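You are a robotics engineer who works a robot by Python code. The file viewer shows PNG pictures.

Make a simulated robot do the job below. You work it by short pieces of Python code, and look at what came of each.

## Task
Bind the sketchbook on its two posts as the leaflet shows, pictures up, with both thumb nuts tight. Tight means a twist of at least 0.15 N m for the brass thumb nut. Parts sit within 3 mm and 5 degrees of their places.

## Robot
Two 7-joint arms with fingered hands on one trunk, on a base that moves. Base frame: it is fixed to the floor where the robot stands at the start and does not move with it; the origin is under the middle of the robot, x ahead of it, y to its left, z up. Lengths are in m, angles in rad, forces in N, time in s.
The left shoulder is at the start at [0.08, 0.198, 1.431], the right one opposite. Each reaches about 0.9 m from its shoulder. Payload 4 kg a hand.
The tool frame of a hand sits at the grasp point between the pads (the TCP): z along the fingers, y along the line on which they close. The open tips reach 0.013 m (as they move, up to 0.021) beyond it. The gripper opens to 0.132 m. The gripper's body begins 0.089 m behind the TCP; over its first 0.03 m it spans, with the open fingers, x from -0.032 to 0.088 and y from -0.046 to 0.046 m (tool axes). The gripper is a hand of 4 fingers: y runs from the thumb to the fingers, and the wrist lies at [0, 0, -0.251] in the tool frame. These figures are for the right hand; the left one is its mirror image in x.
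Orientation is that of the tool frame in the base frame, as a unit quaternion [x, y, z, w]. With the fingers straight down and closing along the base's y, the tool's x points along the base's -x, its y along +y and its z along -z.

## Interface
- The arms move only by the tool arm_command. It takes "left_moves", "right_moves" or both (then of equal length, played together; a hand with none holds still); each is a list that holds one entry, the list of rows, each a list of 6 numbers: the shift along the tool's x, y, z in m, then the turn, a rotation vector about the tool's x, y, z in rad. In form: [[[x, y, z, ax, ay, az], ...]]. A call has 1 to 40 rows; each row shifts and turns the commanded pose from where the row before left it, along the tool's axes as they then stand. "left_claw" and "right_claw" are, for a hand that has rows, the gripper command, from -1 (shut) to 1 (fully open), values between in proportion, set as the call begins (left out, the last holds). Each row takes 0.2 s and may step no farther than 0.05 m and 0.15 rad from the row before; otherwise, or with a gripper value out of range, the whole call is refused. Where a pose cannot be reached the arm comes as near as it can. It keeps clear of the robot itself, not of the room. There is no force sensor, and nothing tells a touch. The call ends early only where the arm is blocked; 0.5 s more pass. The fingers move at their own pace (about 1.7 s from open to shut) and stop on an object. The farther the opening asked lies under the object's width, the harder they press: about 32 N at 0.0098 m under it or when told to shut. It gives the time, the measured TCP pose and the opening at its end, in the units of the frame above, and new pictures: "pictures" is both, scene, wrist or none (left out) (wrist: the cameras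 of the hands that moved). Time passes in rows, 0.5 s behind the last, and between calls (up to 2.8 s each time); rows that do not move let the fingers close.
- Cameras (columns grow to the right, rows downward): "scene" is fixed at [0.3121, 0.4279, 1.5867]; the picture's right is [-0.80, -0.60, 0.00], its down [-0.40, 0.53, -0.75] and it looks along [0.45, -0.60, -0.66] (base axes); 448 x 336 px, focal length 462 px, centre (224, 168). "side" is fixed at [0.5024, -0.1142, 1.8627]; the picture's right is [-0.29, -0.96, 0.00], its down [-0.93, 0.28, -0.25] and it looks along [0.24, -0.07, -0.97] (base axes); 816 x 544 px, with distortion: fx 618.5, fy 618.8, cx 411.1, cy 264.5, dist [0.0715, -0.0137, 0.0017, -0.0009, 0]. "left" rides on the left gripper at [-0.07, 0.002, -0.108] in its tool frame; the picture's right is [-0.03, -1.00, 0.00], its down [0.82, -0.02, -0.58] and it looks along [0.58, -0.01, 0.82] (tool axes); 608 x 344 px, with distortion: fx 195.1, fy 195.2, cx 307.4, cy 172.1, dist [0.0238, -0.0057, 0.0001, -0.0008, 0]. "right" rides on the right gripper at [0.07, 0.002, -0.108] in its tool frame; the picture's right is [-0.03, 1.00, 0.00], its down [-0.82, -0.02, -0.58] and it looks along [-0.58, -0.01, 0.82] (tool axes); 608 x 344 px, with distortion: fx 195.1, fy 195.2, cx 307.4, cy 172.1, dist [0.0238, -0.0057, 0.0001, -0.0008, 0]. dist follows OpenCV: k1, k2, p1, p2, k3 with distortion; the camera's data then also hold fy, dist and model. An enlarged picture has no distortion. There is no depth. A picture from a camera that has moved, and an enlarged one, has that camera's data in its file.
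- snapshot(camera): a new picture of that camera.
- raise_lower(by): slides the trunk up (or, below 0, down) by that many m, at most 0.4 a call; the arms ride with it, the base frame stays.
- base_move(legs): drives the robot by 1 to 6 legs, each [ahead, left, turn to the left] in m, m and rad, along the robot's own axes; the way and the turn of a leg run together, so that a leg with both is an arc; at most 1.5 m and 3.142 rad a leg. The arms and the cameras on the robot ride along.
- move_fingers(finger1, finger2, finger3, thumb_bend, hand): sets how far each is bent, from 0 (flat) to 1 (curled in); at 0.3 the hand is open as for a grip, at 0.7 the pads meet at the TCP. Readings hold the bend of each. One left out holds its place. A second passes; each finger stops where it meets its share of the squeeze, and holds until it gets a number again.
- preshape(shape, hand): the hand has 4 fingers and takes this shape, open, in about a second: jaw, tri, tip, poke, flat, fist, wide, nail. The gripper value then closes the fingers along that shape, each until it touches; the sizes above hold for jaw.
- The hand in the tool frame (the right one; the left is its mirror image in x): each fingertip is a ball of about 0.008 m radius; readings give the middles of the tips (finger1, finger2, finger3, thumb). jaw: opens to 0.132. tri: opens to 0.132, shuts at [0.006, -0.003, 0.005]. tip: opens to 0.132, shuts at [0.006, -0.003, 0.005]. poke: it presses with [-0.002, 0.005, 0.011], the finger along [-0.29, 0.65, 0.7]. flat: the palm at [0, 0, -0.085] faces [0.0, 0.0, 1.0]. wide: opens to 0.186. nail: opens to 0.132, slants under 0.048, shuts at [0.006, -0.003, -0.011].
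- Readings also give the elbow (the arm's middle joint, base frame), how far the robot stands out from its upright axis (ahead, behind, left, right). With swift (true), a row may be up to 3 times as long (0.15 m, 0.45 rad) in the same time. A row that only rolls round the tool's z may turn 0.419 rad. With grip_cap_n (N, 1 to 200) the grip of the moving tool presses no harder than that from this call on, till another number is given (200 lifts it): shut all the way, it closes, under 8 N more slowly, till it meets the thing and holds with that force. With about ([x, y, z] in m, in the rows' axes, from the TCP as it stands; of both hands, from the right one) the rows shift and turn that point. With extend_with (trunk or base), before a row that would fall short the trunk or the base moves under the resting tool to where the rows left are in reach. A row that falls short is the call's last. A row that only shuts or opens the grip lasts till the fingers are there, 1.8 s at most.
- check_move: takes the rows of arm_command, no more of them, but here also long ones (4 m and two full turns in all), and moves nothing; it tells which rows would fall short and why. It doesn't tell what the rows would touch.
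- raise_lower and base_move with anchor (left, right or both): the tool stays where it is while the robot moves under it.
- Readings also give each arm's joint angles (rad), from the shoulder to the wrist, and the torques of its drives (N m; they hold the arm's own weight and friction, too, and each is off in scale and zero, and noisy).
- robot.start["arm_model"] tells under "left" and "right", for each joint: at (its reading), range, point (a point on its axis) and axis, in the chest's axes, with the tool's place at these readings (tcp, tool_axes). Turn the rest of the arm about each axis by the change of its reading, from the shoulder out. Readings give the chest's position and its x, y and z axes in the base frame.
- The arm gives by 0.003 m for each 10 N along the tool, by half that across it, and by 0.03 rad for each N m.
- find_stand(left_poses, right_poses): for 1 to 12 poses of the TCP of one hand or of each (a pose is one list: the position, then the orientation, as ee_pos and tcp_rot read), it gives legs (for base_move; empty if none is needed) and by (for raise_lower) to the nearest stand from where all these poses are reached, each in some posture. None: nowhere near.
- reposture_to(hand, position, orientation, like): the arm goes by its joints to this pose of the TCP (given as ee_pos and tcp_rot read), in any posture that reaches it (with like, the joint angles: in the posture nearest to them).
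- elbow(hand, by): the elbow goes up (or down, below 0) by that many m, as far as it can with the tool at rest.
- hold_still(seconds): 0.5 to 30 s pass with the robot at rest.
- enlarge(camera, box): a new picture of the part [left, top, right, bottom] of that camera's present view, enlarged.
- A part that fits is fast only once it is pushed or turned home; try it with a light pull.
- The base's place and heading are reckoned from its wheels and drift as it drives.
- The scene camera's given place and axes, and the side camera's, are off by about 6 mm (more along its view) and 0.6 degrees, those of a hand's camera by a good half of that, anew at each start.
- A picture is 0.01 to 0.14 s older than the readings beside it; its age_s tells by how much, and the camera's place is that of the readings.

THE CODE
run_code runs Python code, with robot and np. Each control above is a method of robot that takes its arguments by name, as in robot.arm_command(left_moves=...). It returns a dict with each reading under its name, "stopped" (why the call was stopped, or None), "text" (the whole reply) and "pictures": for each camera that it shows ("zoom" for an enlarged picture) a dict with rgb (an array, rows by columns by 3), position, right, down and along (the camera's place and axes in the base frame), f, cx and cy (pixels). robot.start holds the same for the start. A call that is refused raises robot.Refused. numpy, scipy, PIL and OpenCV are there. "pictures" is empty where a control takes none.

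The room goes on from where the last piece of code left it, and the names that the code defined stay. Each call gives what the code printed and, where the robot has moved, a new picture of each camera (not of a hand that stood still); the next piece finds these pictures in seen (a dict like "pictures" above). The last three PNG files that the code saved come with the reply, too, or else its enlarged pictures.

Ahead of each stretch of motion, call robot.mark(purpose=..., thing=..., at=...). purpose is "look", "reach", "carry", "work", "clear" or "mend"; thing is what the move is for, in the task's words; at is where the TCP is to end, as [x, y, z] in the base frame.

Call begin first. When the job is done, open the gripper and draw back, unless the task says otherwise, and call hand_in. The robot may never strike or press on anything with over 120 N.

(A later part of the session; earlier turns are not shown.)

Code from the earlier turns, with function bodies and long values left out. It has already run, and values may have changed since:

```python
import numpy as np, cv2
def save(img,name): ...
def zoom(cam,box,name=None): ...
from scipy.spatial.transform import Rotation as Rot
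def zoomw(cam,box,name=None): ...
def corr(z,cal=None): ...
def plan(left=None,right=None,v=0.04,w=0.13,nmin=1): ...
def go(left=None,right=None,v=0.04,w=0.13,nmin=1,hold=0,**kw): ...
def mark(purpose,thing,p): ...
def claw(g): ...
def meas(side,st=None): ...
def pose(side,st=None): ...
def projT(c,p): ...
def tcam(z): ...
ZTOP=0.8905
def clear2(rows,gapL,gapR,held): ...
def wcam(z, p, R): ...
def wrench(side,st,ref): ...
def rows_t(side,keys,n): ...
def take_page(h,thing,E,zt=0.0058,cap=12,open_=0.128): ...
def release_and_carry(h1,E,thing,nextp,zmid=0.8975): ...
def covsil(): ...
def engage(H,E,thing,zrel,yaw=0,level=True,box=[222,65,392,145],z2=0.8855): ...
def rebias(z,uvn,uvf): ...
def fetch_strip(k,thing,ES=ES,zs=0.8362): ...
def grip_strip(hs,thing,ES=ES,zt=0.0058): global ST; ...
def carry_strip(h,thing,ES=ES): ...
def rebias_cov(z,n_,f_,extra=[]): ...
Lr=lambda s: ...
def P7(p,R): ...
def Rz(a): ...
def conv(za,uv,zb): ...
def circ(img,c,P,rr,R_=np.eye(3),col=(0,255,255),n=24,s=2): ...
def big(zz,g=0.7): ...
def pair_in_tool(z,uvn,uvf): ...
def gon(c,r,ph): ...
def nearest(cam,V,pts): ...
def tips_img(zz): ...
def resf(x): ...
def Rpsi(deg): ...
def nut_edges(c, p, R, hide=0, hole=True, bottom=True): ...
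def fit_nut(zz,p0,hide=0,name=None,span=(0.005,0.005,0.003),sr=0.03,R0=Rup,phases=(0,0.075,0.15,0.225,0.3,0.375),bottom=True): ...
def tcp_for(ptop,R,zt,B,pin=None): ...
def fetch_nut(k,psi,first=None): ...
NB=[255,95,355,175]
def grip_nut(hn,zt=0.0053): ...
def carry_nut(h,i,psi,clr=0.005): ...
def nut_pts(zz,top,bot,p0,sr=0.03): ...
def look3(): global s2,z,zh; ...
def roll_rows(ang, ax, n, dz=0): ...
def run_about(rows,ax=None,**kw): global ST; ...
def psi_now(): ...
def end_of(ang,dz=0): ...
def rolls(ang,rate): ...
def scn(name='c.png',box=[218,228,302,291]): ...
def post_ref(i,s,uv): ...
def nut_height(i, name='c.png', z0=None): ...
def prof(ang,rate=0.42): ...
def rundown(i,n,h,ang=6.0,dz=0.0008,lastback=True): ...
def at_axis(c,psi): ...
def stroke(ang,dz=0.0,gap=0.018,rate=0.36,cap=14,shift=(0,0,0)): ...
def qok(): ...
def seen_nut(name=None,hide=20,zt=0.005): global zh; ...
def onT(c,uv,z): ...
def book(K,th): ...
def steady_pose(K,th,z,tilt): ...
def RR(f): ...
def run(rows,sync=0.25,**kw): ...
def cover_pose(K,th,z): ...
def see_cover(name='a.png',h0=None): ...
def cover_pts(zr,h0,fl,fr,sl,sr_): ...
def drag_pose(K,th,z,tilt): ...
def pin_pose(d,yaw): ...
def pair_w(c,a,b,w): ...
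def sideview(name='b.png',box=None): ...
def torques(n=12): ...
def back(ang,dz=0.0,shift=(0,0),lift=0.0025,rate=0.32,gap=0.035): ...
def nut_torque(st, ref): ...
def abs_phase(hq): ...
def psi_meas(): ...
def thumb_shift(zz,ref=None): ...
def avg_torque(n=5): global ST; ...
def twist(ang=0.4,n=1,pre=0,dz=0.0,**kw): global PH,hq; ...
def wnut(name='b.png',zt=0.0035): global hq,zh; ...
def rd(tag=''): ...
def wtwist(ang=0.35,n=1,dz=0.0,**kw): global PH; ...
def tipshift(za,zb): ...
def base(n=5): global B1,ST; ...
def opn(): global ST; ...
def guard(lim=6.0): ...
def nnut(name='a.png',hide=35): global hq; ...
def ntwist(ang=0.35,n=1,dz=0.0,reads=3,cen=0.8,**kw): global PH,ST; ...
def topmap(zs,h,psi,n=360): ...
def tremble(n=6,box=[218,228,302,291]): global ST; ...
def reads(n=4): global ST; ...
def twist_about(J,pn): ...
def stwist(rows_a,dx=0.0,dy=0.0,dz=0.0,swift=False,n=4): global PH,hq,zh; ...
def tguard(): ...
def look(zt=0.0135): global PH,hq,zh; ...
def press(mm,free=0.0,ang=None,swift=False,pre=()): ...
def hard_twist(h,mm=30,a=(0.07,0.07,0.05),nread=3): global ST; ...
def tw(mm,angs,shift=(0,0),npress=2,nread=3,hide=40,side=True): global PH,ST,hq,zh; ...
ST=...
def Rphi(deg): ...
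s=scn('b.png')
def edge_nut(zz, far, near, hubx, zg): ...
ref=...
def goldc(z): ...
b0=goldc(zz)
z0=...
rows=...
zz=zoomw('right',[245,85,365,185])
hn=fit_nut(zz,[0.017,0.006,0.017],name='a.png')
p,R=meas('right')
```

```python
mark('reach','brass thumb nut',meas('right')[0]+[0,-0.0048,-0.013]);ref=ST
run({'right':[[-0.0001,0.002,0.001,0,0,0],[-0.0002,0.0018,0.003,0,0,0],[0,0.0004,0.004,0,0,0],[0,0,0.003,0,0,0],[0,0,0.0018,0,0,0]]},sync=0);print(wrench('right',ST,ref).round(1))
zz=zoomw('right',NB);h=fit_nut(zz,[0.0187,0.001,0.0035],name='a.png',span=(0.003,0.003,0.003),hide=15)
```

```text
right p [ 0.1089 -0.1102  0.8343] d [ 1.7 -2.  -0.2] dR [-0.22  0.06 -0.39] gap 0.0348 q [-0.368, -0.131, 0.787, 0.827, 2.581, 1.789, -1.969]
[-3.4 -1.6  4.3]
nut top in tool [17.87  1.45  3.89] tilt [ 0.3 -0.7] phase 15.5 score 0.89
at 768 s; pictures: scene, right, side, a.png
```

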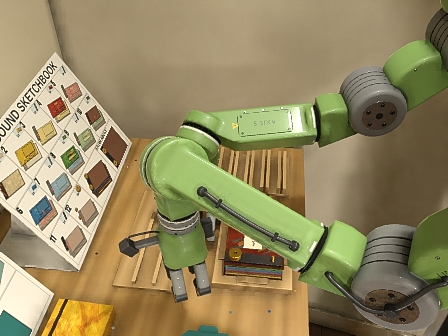

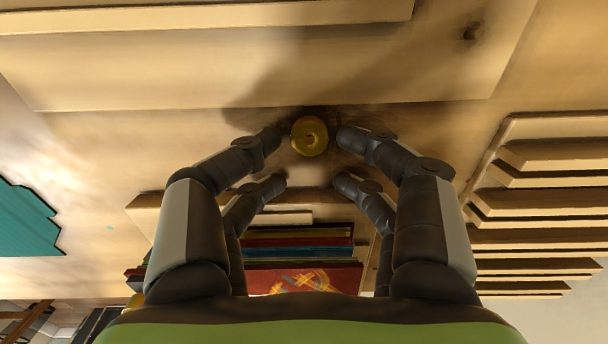

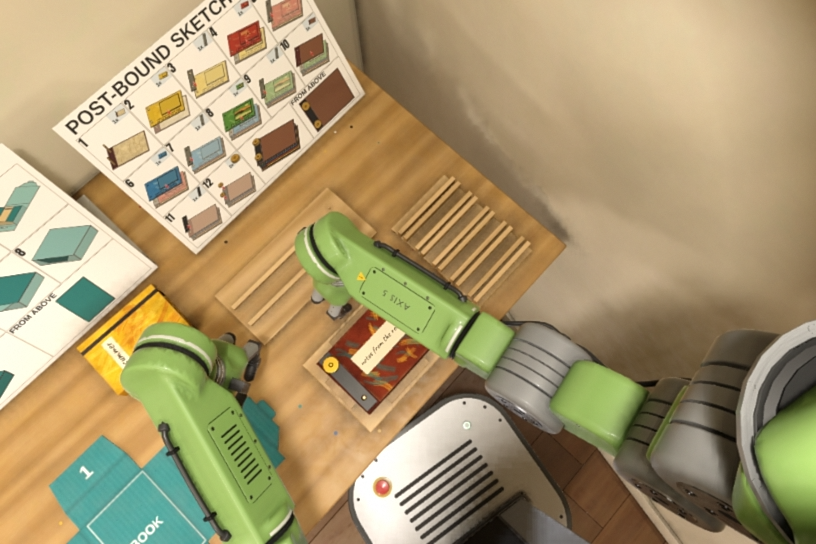

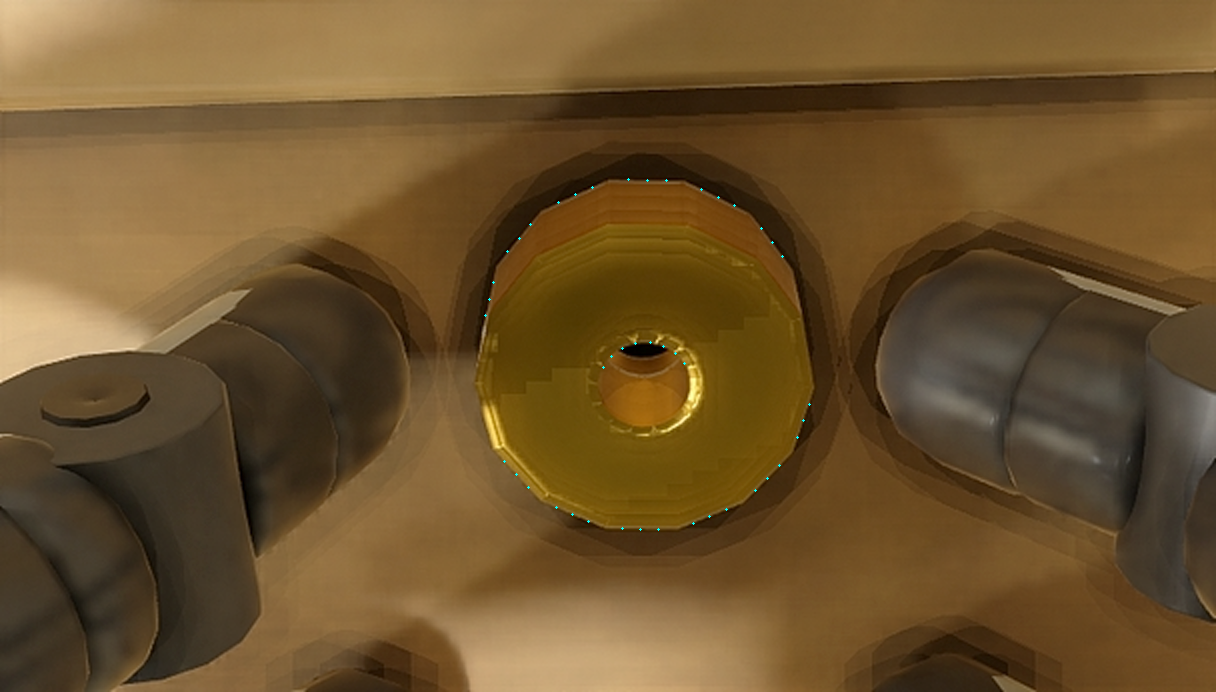

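```python
mark('reach','brass thumb nut',meas('right')[0])
run({'right':[[-0.0006,0,0.0006,0,0,0]]},sync=0);ref=ST
zz=zoomw('right',NB);h=fit_nut(zz,h[0],name='a.png',span=(0.002,0.002,0.002),hide=15)
if abs(h[0][0]-0.0187)<0.0012:
    run({'right':[[0.]*6]},sync=0,right_claw=-1,grip_cap_n=7);print(ST['clock'],ST['right_fingertips'],wrench('right',ST,ref).round(1))
    ST=robot.hold_still(seconds=0.5);print(ST['clock'],meas('right')[0].round(4),ST['right_fingertips'],wrench('right',ST,ref).round(1))
    zz=zoomw('right',NB);h=fit_nut(zz,h[0]+[0,0,0.001],name='b.png',span=(0.003,0.002,0.004),hide=35,sr=0.08)
```

```text
right p [ 0.109  -0.1102  0.834 ] d [ 2.4 -2.   0.1] dR [-0.22  0.06 -0.39] gap 0.0351 q [-0.368, -0.129, 0.785, 0.826, 2.581, 1.787, -1.967]
nut top in tool [17.73  1.34  3.58] tilt [ 0.3 -0.7] phase 15.4 score 0.91
right p [ 0.1096 -0.11    0.8341] d [ 3.  -1.8  0.2] dR [-0.22  0.06 -0.28] gap 0.0209 q [-0.368, -0.127, 0.784, 0.826, 2.581, 1.785, -1.967]
768.6 [[0.018, 0.0192, 0.0057], [-0.0171, 0.0191, 0.0055], [-0.0181, -0.0192, 0.0045], [0.0171, -0.018, 0.0047]] [ 4.1  2.1 -3.1]
769.1 [ 0.1092 -0.1092  0.8343] [[0.0188, 0.0201, 0.0045], [-0.0173, 0.0118, 0.0048], [-0.0179, -0.0142, 0.0054], [0.0185, -0.0176, 0.0056]] [ 1.9  1.6 -1.1]
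nut top in tool [17.2   2.4   3.79] tilt [ 0.1 -0.8] phase 15.5 score 0.89
at 769 s; pictures: scene, right, side, a.png, b.png
```

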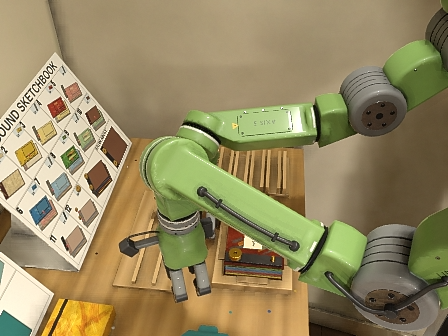

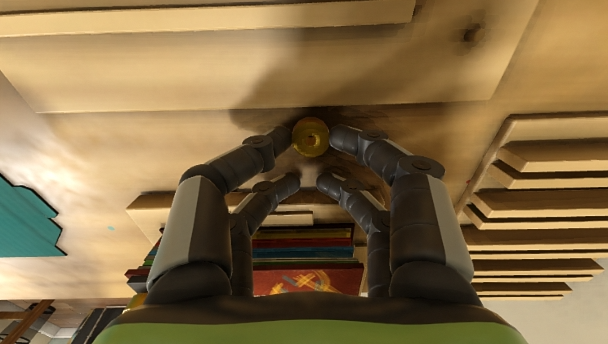

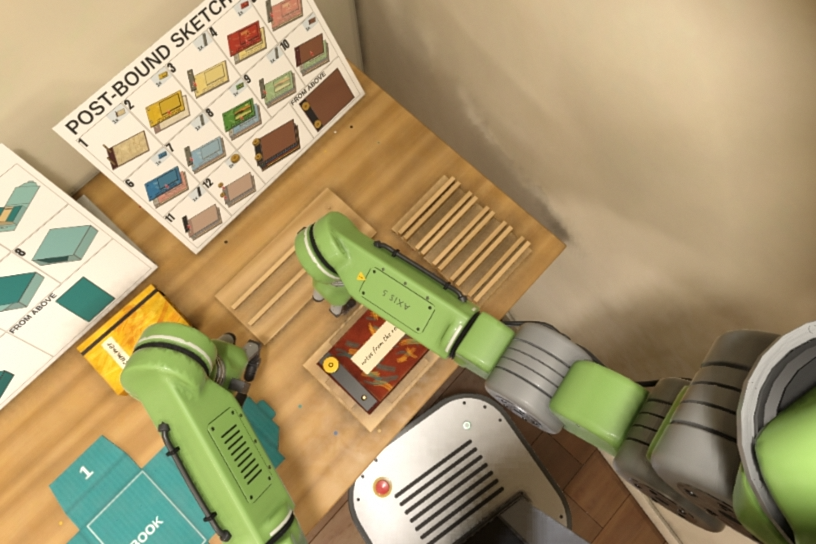

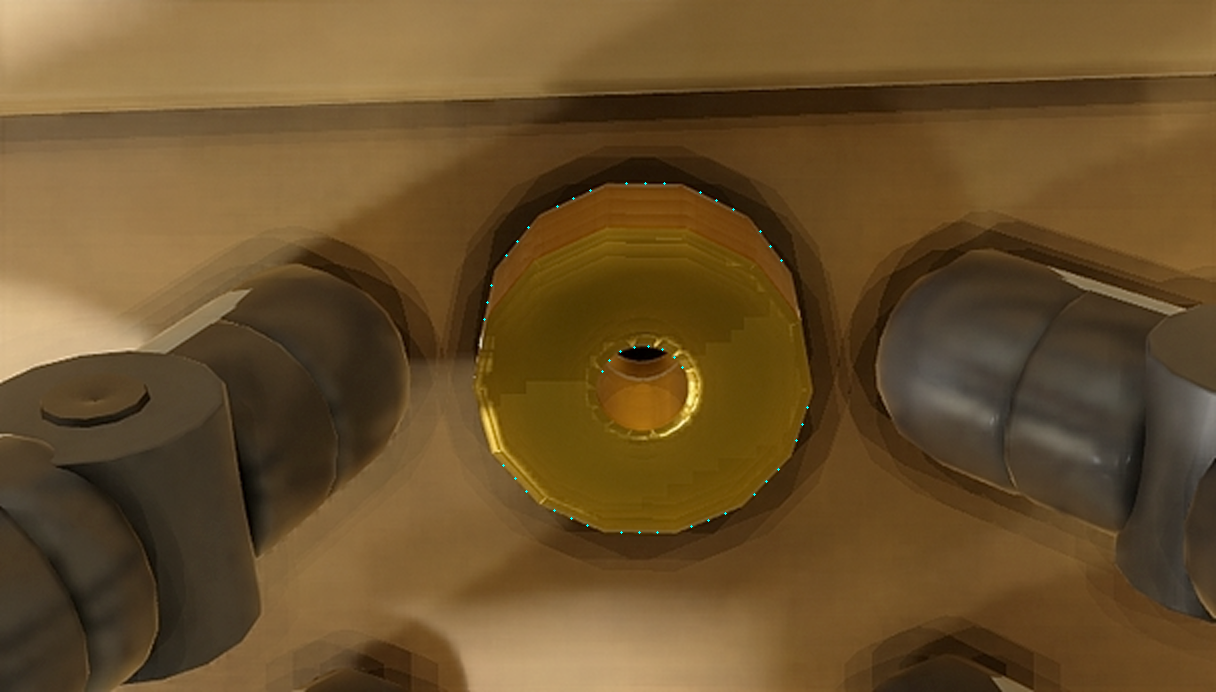

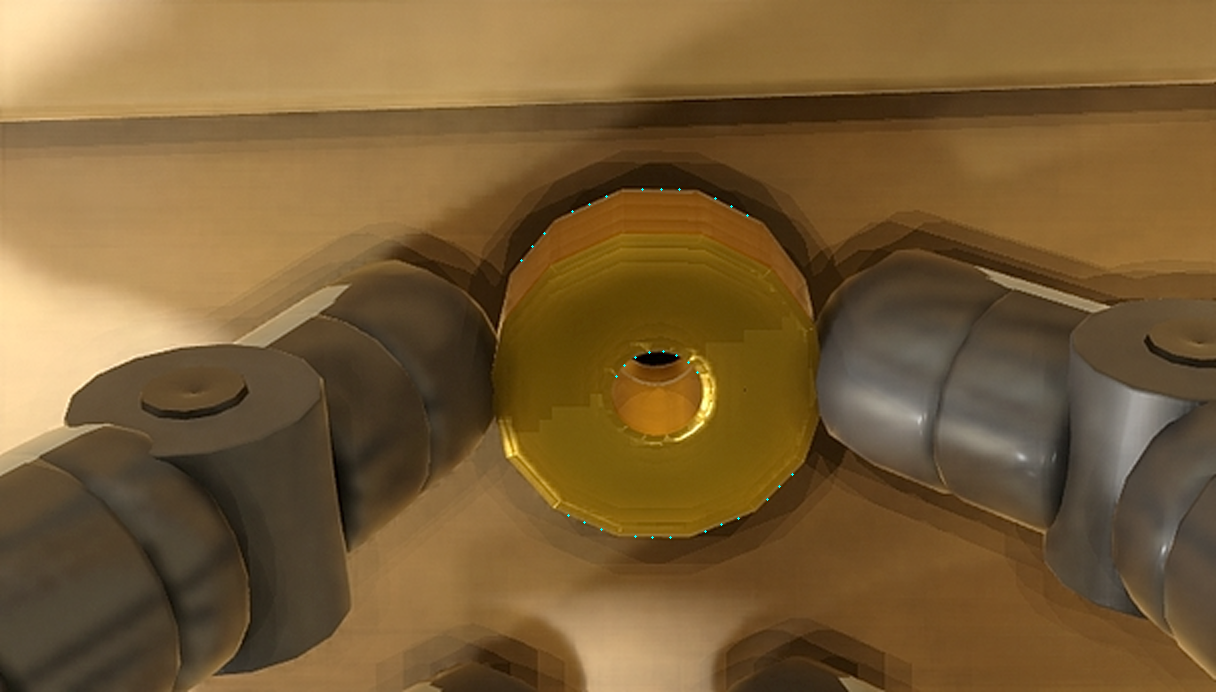

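```python
zz=zoomw('right',NB);h=fit_nut(zz,h[0],name='b.png',span=(0.003,0.002,0.003),hide=35,sr=0.08)
if h[0][2]<0.005 and abs(h[0][0]-0.018)<0.0025:
    mark('carry','brass thumb nut',[-0.017,0.0,0.905])
    run({'right':[[0,0,-0.002,0,0,0],[0,0,-0.003,0,0,0],[0,0,-0.003,0,0,0]]},sync=0);print(ST['clock'],ST['right_fingertips'])
    zz=zoomw('right',NB);h=fit_nut(zz,h[0],name='a.png',span=(0.003,0.002,0.004),hide=35,sr=0.08)
    ST=robot.hold_still(seconds=1.5);print(ST['clock'],ST['right_fingertips'])
    zz=zoomw('right',NB);h=fit_nut(zz,h[0],name='b.png',span=(0.003,0.002,0.004),hide=35,sr=0.08)
```

```text
nut top in tool [17.2   2.4   3.78] tilt [ 0.1 -0.8] phase 15.5 score 0.89
right p [ 0.1098 -0.1089  0.8399] d [ 3.2 -0.7 -2. ] dR [-0.22  0.06 -0.39] gap 0.0103 q [-0.372, -0.141, 0.805, 0.836, 2.571, 1.81, -1.976]
770.3 [[0.0182, 0.0186, 0.005], [-0.0181, 0.0052, 0.0049], [-0.0178, -0.007, 0.0045], [0.0178, -0.0155, 0.0051]]
nut top in tool [17.22  2.17  4.42] tilt [-0.2  0.2] phase 15.8 score 0.90
771.8 [[0.0182, 0.0186, 0.005], [-0.0181, 0.0052, 0.0049], [-0.0178, -0.007, 0.0045], [0.0173, -0.0168, 0.0053]]
nut top in tool [17.23  2.06  4.39] tilt [-0.5  0.2] phase 15.6 score 0.88
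at 772 s; pictures: scene, right, side, a.png, b.png
```

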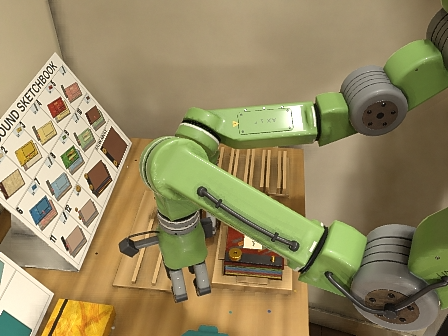

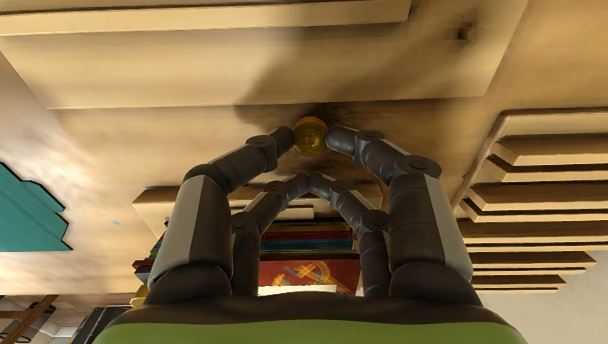

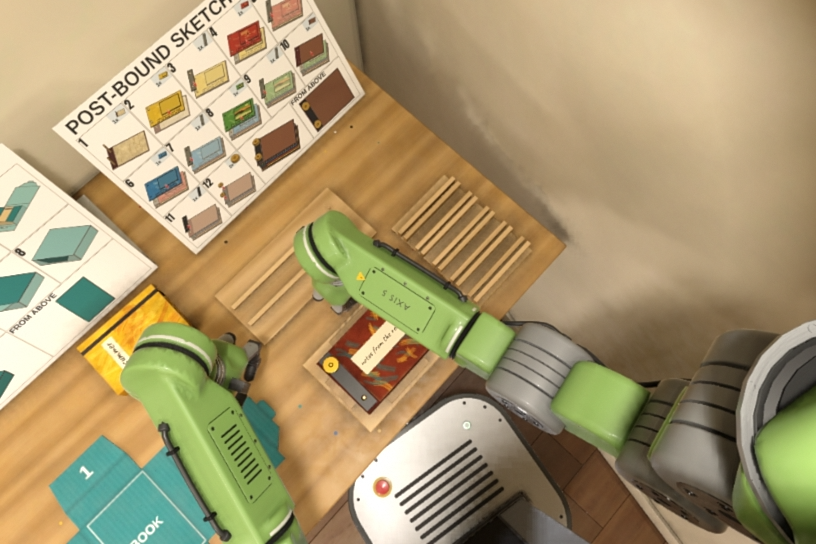

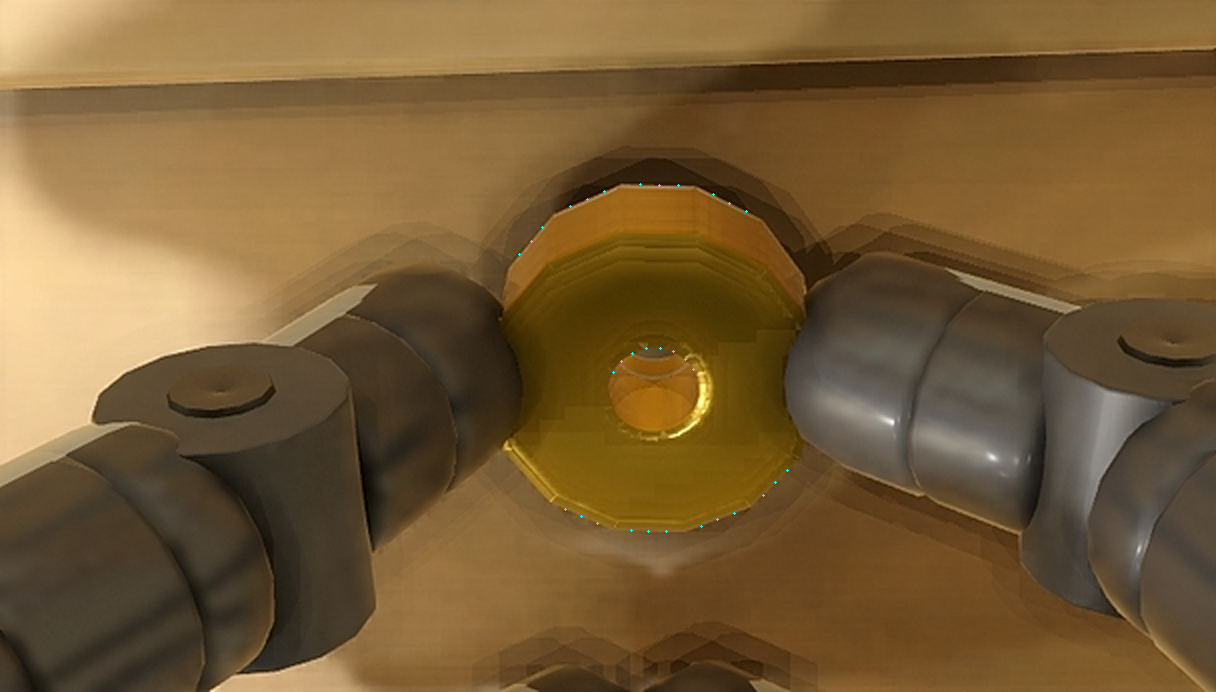

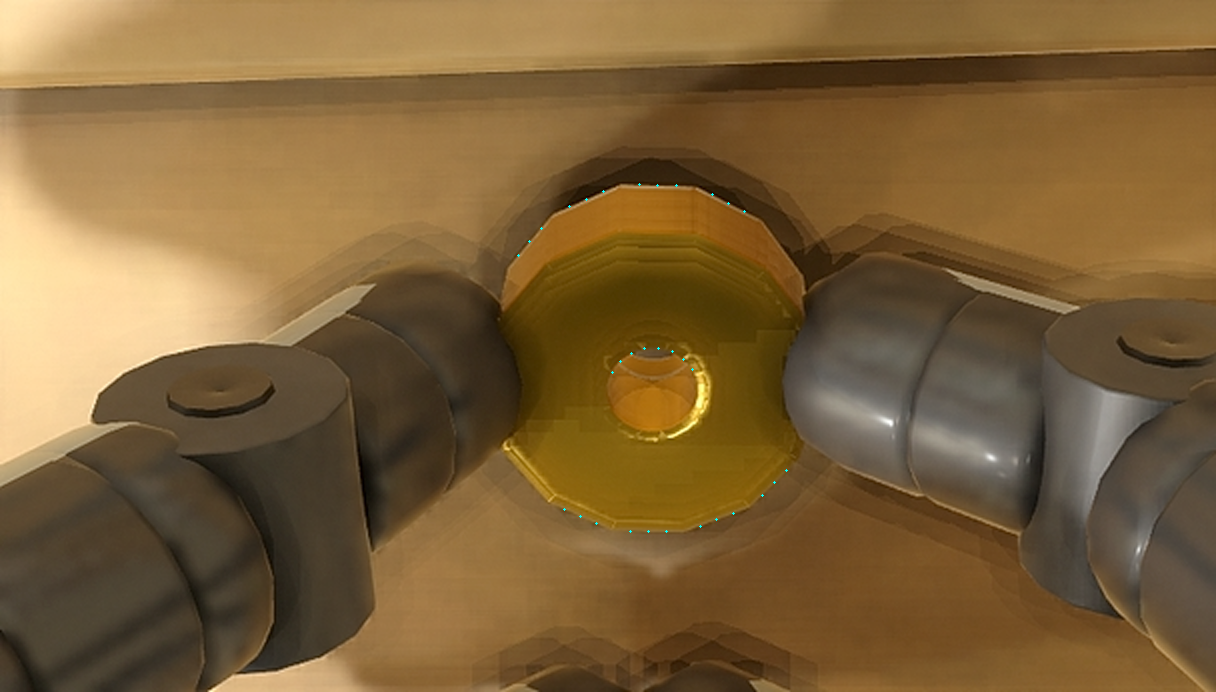

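```python
HN=h;p,R=pose('right');print(robot.start['arm_model']['right'] if False else [j.get('range') for j in robot.start['arm_model']['right']['joints']] if 'joints' in robot.start['arm_model']['right'] else robot.start['arm_model']['right'])
PN=np.array([-0.0362,0.001])
def tcpR(phi,zt_top,hh_=None):
    Rg=Rphi(phi);hv=HN[0] if hh_ is None else hh_
    return np.r_[PN,zt_top]-Rg@hv,Rg
def path_to(phi,ztop):
    t,Rg=tcpR(phi,ztop)
    return [(p+[0,0,0.04],R),([0.095,-0.10,0.918],Rphi(phi*0.15)),([0.03,-0.05,0.925],Rphi(phi*0.6)),([t[0]+0.004,t[1]-0.004,0.922],Rphi(phi*0.97)),(t,Rg,0.015)]
for phi in (90,60,30,0,-30,-60,-90,-120,-180):
    rows=plan(right=path_to(phi,ZTOP+0.006),w=0.145)['right']
    r=robot.check_move(right_moves=[rows]);print(phi,len(rows),r['text'][:230].split('\n')[0])
```

```text
{'at': [0.19914, -0.69307, 1.2877, 1.4488, 1.9073, 2.79532, 0.13736], 'range': [[-1.8675, 1.8675], [-1.15192, 2.16421], [-0.45379, 1.65806], [0.03491, 2.56563], [-2.86234, 2.86234], [-2.86234, 2.86234], [-3.00197, 3.00197]], 'point': [[0.0782, -0.1969, 0.1004], [0.0783, -0.197, 0.0003], [-0.0267, -0.1758, -0.129], [0.0949, -0.2004, -0.2478], [0.1962, -0.2208, -0.2353], [0.3772, -0.2573, -0.1406], [0.3773, -0.2574, -0.2106]], 'axis': [[0.0012, -0.0004, -1.0], [-0.1979, -0.9802, 0.0002], [-0.1979, -0.9802, 0.0002], [-0.1979, -0.9802, 0.0002], [0.8721, -0.176, 0.4565], [0.8585, 0.1183, -0.4989], [0.0015, -0.0004, -1.0]], 'slides': [False, False, False, False, False, False, False], 'tcp': [0.3775, -0.2574, -0.3919], 'tool_axes': [[-1.0, 0.0001, -0.0015], [0.0001, 1.0, -0.0004], [0.0015, -0.0004, -1.0]]}
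90 15 right hand would fall short: row 12, 13 (row 12: joint 3, 7 at its end (1 is at the shoulder); short by 0.007 m and 0.07 rad; another posture of the arm reaches the last pose; with extend_with the robot looks for a place from whic
60 12 every row is in reach
30 10 every row is in reach
0 10 every row is in reach
-30 10 every row is in reach
-60 12 every row is in reach
-90 15 every row is in reach
-120 19 every row is in reach
-180 26 every row is in reach
at 772 s; pictures: scene, side
```

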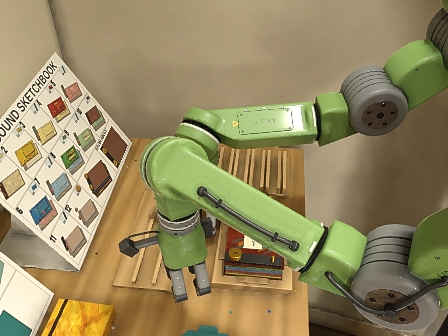

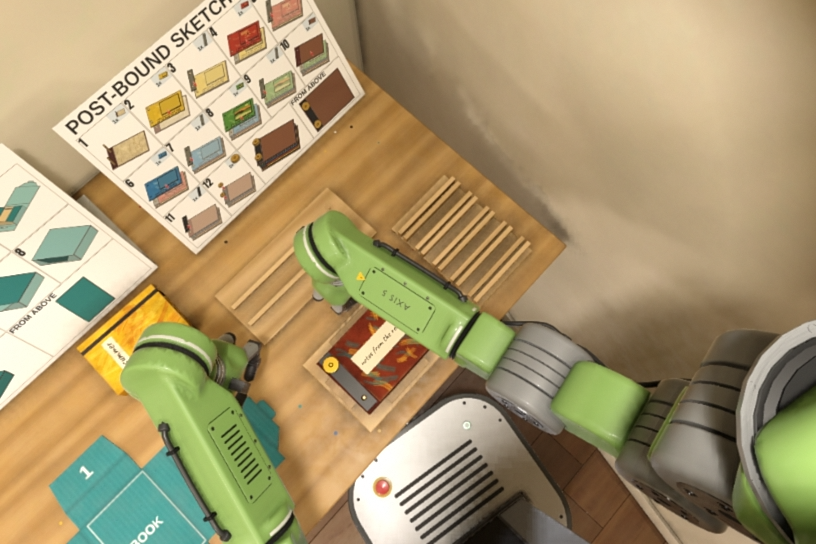

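```python
zs=zoom('side',[305,350,395,410]);zs['cam']='side';save(big(zs,0.6),'a.png');print(zs['rgb'].shape)
rows=plan(right=path_to(60,ZTOP+0.004),w=0.145)['right'];pt,Rt_=tcpR(60,ZTOP+0.004)
wp=path_to(60,ZTOP+0.004)+[tcpR(a,ZTOP+0.004) for a in range(30,-271,-30)]
def rows_of(wp):
    P,Q=p,R;out=[]
    for w in wp:
        out.append([*map(float,Q.T@(w[0]-P)),*map(float,Rot.from_matrix(Q.T@w[1]).as_rotvec())]);P,Q=w[0],w[1]
    return out
r=robot.check_move(right_moves=[rows_of(wp)]);print(len(wp),r['text'][:400])
```

```text
(542, 816, 3)
Traceback (most recent call last):
  File "code297", line 9, in <module>
    r=robot.check_move(right_moves=[rows_of(wp)]);print(len(wp),r['text'][:400])
                                    ~~~~~~~^^^^
  File "code297", line 7, in rows_of
    out.append([*map(float,Q.T@(w[0]-P)),*map(float,Rot.from_matrix(Q.T@w[1]).as_rotvec())]);P,Q=w[0],w[1]
                                ~~~~^~
TypeError: unsupported operand type(s) for -: 'list' and 'list'
at 772 s; pictures: a.png
```

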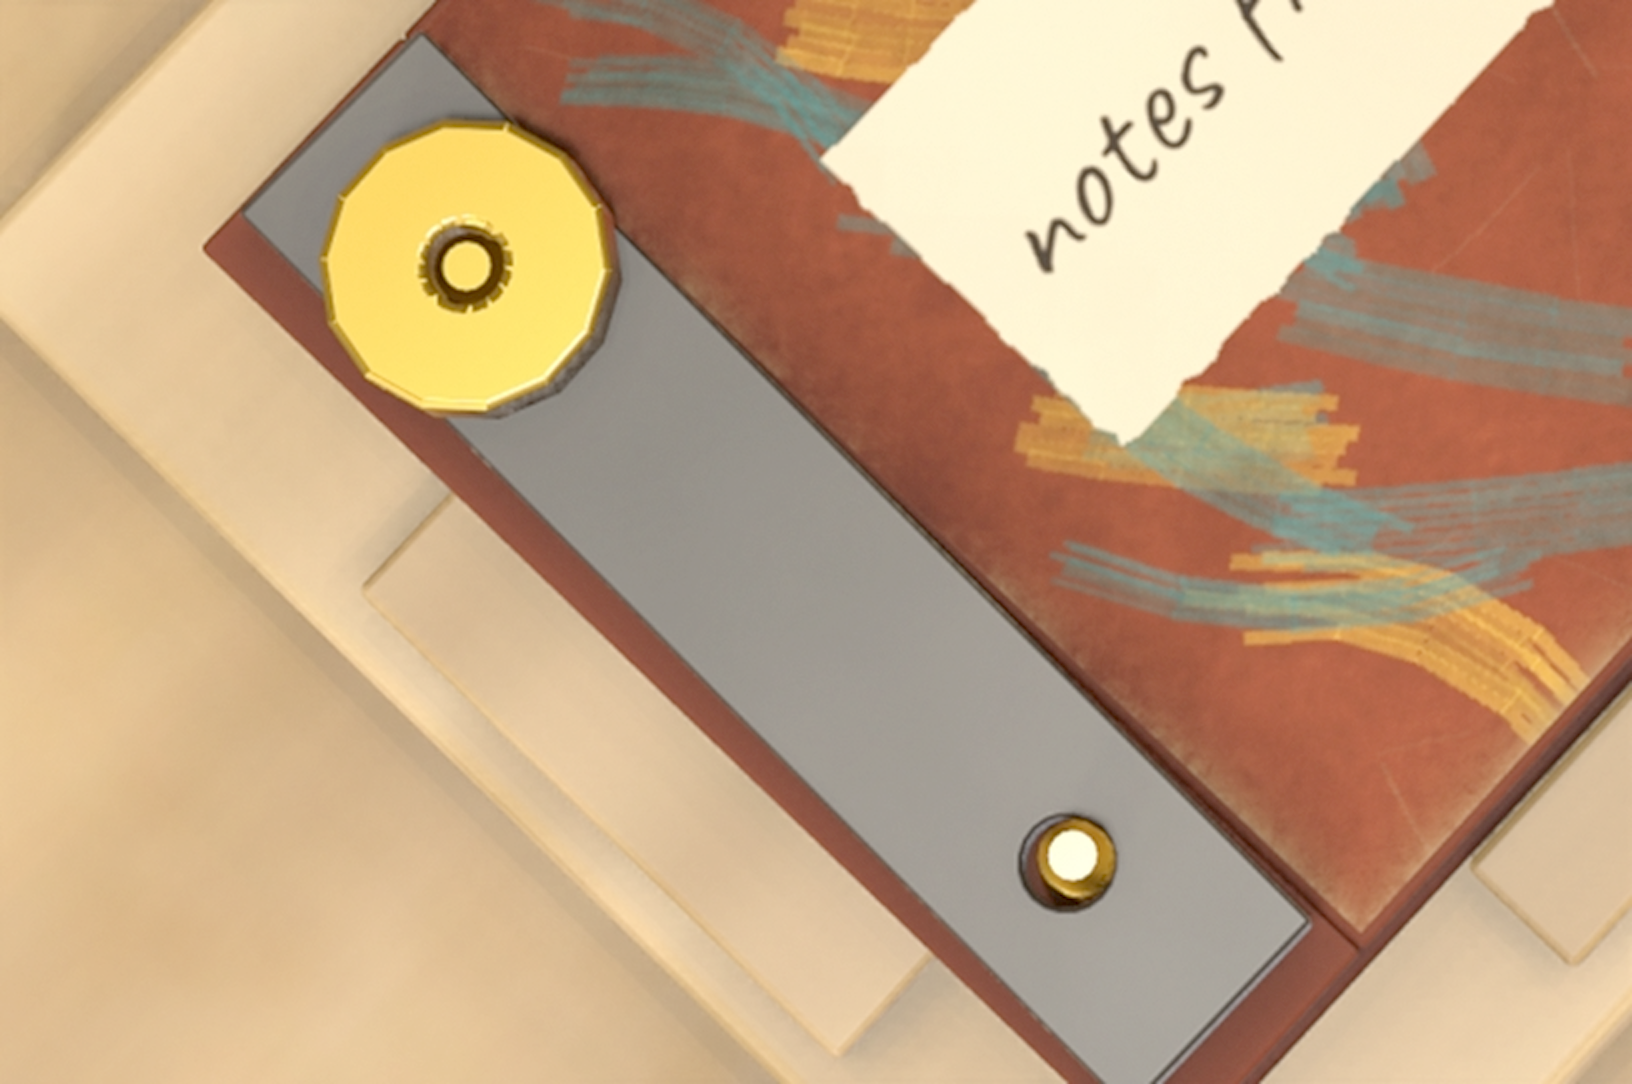

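```python
c=corr(zs);P1=onT(c,(466,266),ZTOP);P2=onT(c,(1072,853),ZTOP);SCR=[onT(c,uv,0.8798) for uv in ((422,34),(243,213),(1307,919))]
print(P1.round(4),P2.round(4),np.linalg.norm(P1-P2),np.round(SCR,4))
PN=P2[:2].copy()
def rows_of(wp,P,Q):
    out=[]
    for w in wp:
        out.append([*map(float,Q.T@(np.array(w[0])-P)),*map(float,Rot.from_matrix(Q.T@w[1]).as_rotvec())]);P,Q=np.array(w[0]),w[1]
    return out
wp=path_to(60,ZTOP+0.004)+[tcpR(a,ZTOP+0.004) for a in range(30,-301,-30)]
r=robot.check_move(right_moves=[rows_of(wp,p,R)]);print(len(wp),r['text'][:400])
rows=plan(right=path_to(60,ZTOP+0.017),w=0.145);clear2(rows,0.012,0.02,None)
```

```text
[0.035  0.0014 0.8905] [-0.0371  0.0013  0.8905] 0.07209818102694608 [[ 0.0535 -0.01    0.8798]
 [ 0.0539  0.0116  0.8798]
 [-0.0547 -0.0082  0.8798]]
17 right hand would fall short: row 17 (row 17: joint 7 at its end (1 is at the shoulder); short by 0.005 m and 0.279 rad; another posture of the arm reaches the last pose; with extend_with the robot looks for a place from which the rows are in reach)
right fingertips at the last pose, as now bent (base frame): [[0.58, -0.056, 0.892], [0.567, -0.092, 0.892], [0.555, -0.092, 0.892], [0.546, -0.056, 0.
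hand-hand 0.047 left-rack 0.284 right-rack 0.063 right-wall 0.313
 posts [0.109 0.109 0.109 0.109 0.109 0.109 0.109 0.109 0.109 0.109 0.109 0.109 0.109 0.109] 0.1094924575468529
at 772 s; pictures: scene, side
```

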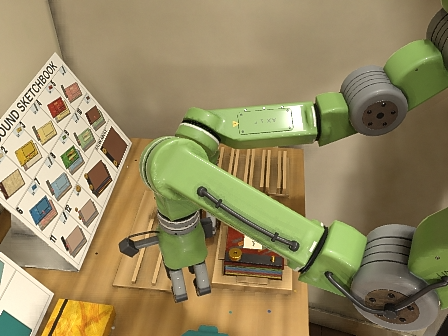

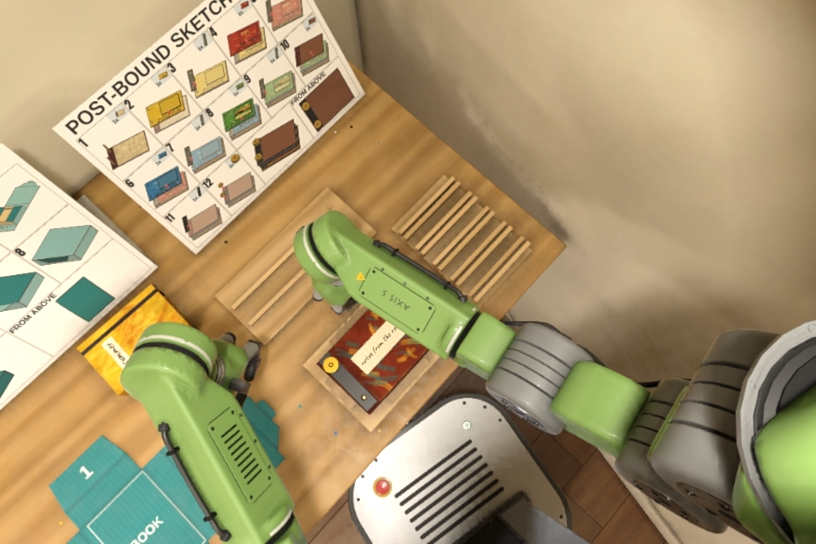

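```python
p,R=pose('right');wp=path_to(60,ZTOP+0.017);wp[-1]=(wp[-1][0]+[-0.001,0.001,0.0],wp[-1][1],0.012);wp[0]=(wp[0][0],wp[0][1],0.02)
rows=plan(right=wp,v=0.032,w=0.13);r=robot.check_move(right_moves=[rows['right']]);print(len(rows['right']),r['text'][:30])
if 'every row is in reach' in r['text']:
    mark('carry','brass thumb nut',wp[-1][0]-[0,0,0.011]);run(rows,sync=0);print(ST['right_fingertips'],ST['chest position'])
    zz=zoomw('right',NB);HN=fit_nut(zz,HN[0],name='a.png',span=(0.002,0.002,0.002),hide=35,sr=0.08)
    pm,Rm_=meas('right');print('nut top - post tip',((pm+Rm_@HN[0]-P2)*1000).round(1))
    z=zoomw('right',[215,60,505,225]);save(big(z,0.8),'b.png')
    s2=zoom('scene',[250,232,298,268]);s2['cam']='scene';save(big(s2,0.8),'c.png')
```

```text
13 every row is in reach
right fi
right p [-0.0463 -0.0115  0.9099] d [ 2.2  0.  -2. ] dR [-0.36  0.02 -0.62] gap 0.0109 q [-0.789, -0.759, 1.215, 1.194, 2.463, 2.025, -2.71]
[[0.0182, 0.0186, 0.005], [-0.0181, 0.0052, 0.0049], [-0.0178, -0.007, 0.0045], [0.0184, -0.0156, 0.0047]] [0.2888, -0.173, 1.4304]
nut top in tool [17.25  2.3   4.18] tilt [0.4 0.9] phase 15.8 score 0.97
nut top - post tip [ 1.6  0.8 15.1]
at 775 s; pictures: scene, right, side, a.png, b.png, c.png
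```

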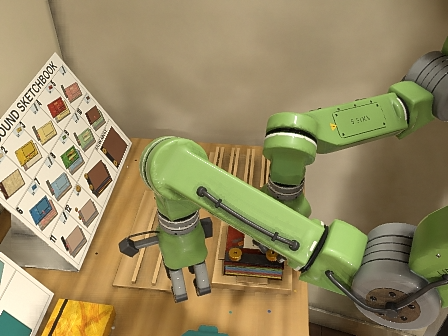

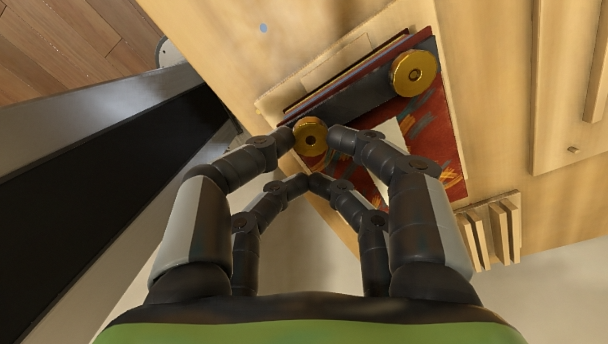

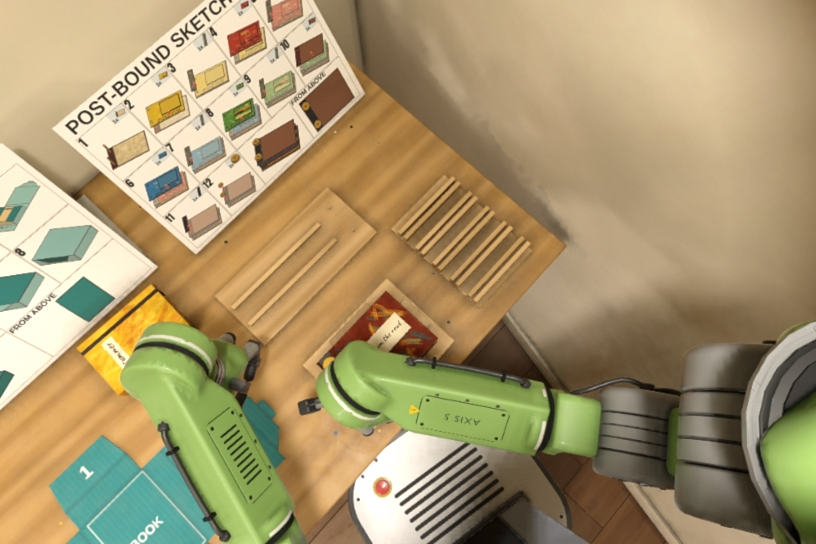

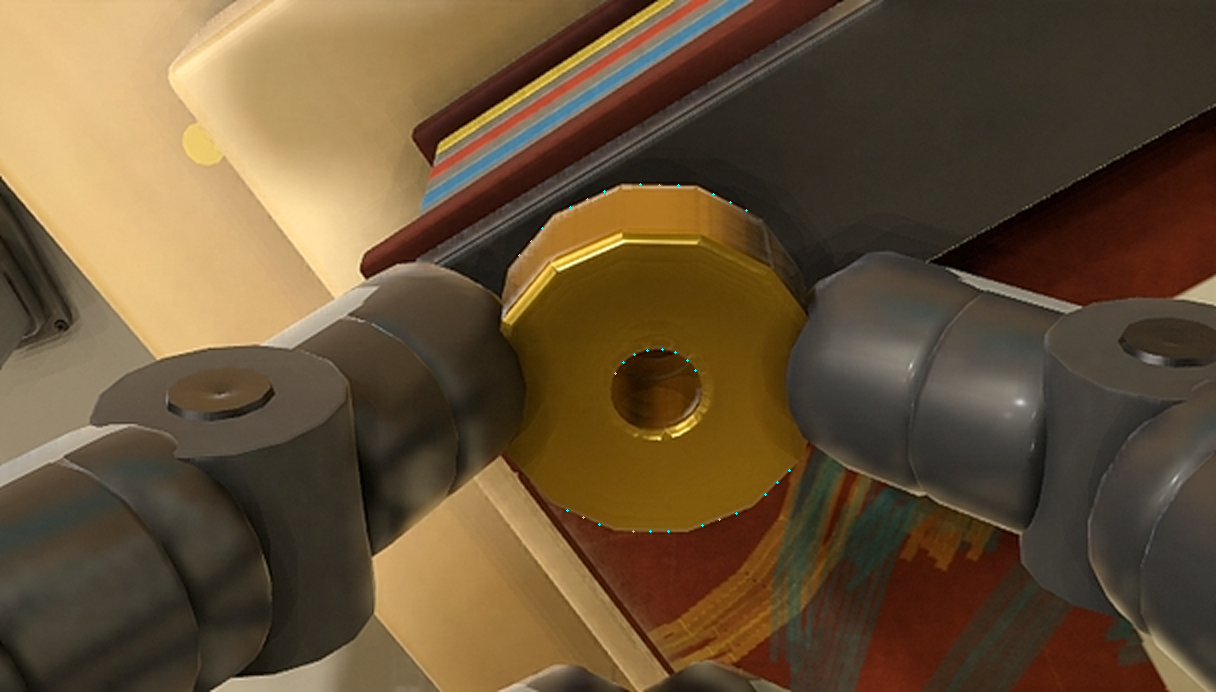

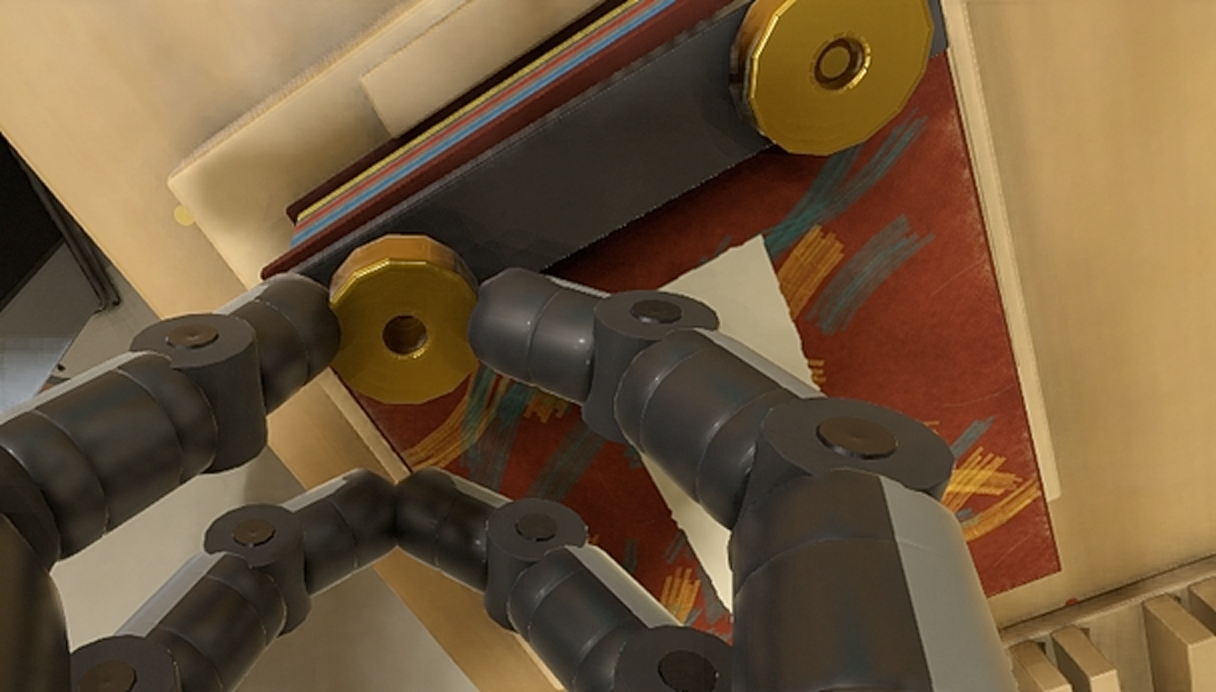

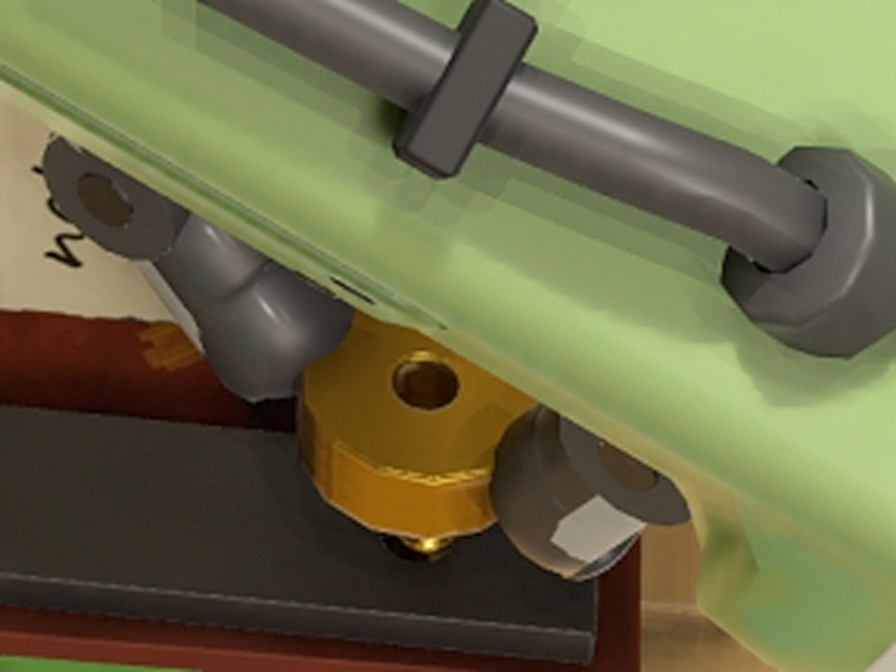

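```python
s_ref=s;cs=corr(s_ref);print(s_ref['rgb'].shape)
def scene_off(s2,uv,hgt):
    c2=corr(s2);P2s=onT(cs,(587,305),ZTOP);return ((onT(c2,uv,ZTOP+hgt)-P2s)*1000).round(2)
def locate_R(name='a.png'):
    pm,Rm_=meas('right');g=Rm_.T@(P1+[0,0,0.00135]-pm)
    c0=tcam(zz);full=robot.snapshot(camera='right')['pictures']['right'];full['cam']='right';u=projT(tcam(full),g)
    z1=zoomw('right',[int(u[0]-50),int(u[1]-38),int(u[0]+50),int(u[1]+38)]);n1=fit_nut(z1,g,name=name,span=(0.004,0.004,0.003),sr=0.01)
    post=n1[0]+Rm_.T@(P2-P1-[0,0,0.00135]);d=Rm_@(HN[0]-post);print('by nut 1: nut top - post tip',(d*1000).round(2),' kinematics',((pm+Rm_@HN[0]-P2)*1000).round(2));return d,n1
d,n1=locate_R()
for hg in (d[2]-0.001,d[2],d[2]+0.001): print(hg,scene_off(s2,(426,383),hg))
# strip edges seen by the wrist camera, for the heading
pm,Rm_=meas('right');p_fix=P1+[0,0,0.00135]-Rm_@n1[0];cw=wcam(zz,p_fix,Rm_)
print([onT(cw,uv,0.8798).round(4) for uv in ((930,261),(1210,108))])
cw=wcam(z,p_fix,Rm_);print([onT(cw,uv,0.8798).round(4) for uv in ((545,272),(770,147),(480,167),(700,27))])
```

```text
(336, 448, 3)
nut top in tool [50.79 64.02 17.82] tilt [-0.3  0. ] phase 18.6 score 0.86
by nut 1: nut top - post tip [ 1.91  2.76 15.  ]  kinematics [ 1.57  0.8  15.13]
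0.014000848792340034 [ 1.27  1.63 14.  ]
0.015000848792340033 [ 1.32  2.44 15.  ]
0.016000848792340032 [ 1.36  3.25 16.  ]
[array([-0.0151, -0.0091,  0.8798]), array([ 0.0101, -0.0094,  0.8798])]
[array([-0.014 , -0.0097,  0.8798]), array([ 0.0263, -0.0098,  0.8798]), array([-0.0151,  0.0124,  0.8798]), array([0.0226, 0.0129, 0.8798])]
at 775 s; pictures: a.png
```

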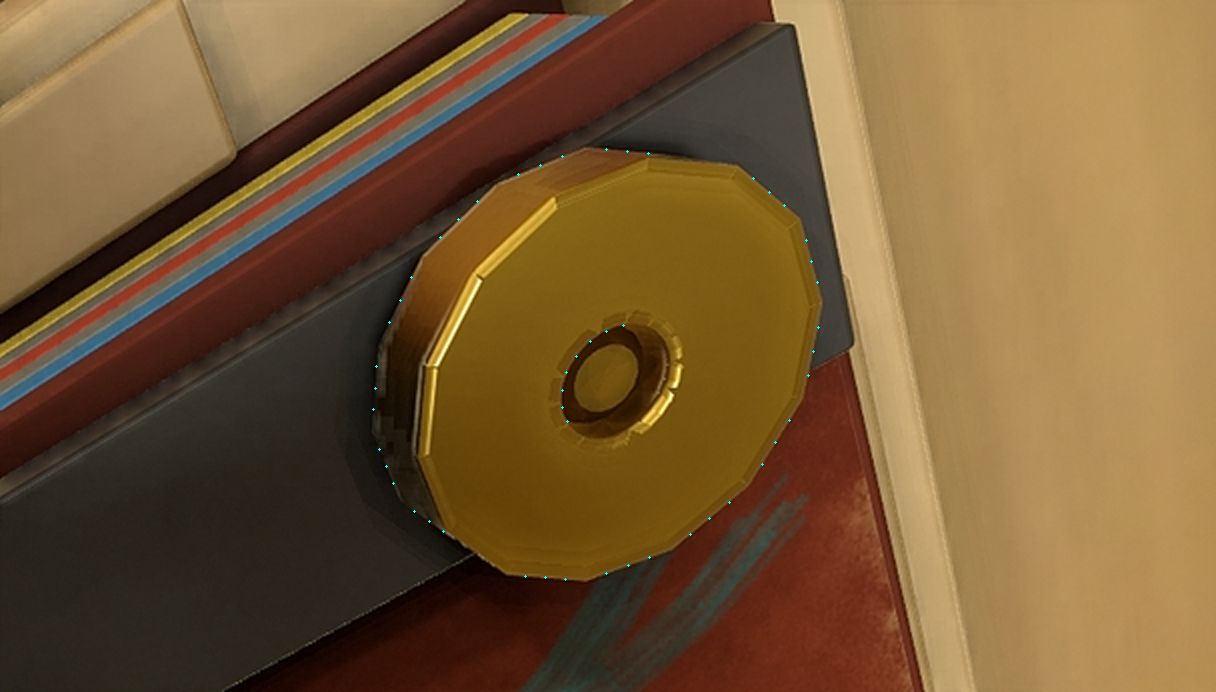

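```python
p,R=pose('right');t=p+[-0.0015,-0.0025,-0.0015];mark('carry','brass thumb nut',t-[0,0,0.007])
go(right=[(t,R)],v=0.003,sync=0)
zz=zoomw('right',NB);HN=fit_nut(zz,HN[0],name='a.png',span=(0.002,0.002,0.002),hide=35,sr=0.08)
d,n1=locate_R(None)
s2=zoom('scene',[250,232,298,268]);s2['cam']='scene';save(big(s2,0.8),'c.png')
```

```text
right p [-0.0476 -0.0141  0.9089] d [ 2.4 -0.1 -1.5] dR [-0.14  0.08 -0.3 ] gap 0.0109 q [-0.78, -0.768, 1.215, 1.199, 2.466, 2.021, -2.721]
nut top in tool [17.26  2.31  4.15] tilt [0.4 0.8] phase 15.6 score 0.93
nut top in tool [53.71 63.95 16.67] tilt [-0.4  0. ] phase 18.7 score 0.88
by nut 1: nut top - post tip [ 0.51 -0.25 13.97]  kinematics [ 0.21 -1.72 14.2 ]
at 775 s; pictures: scene, right, side, a.png, c.png
```

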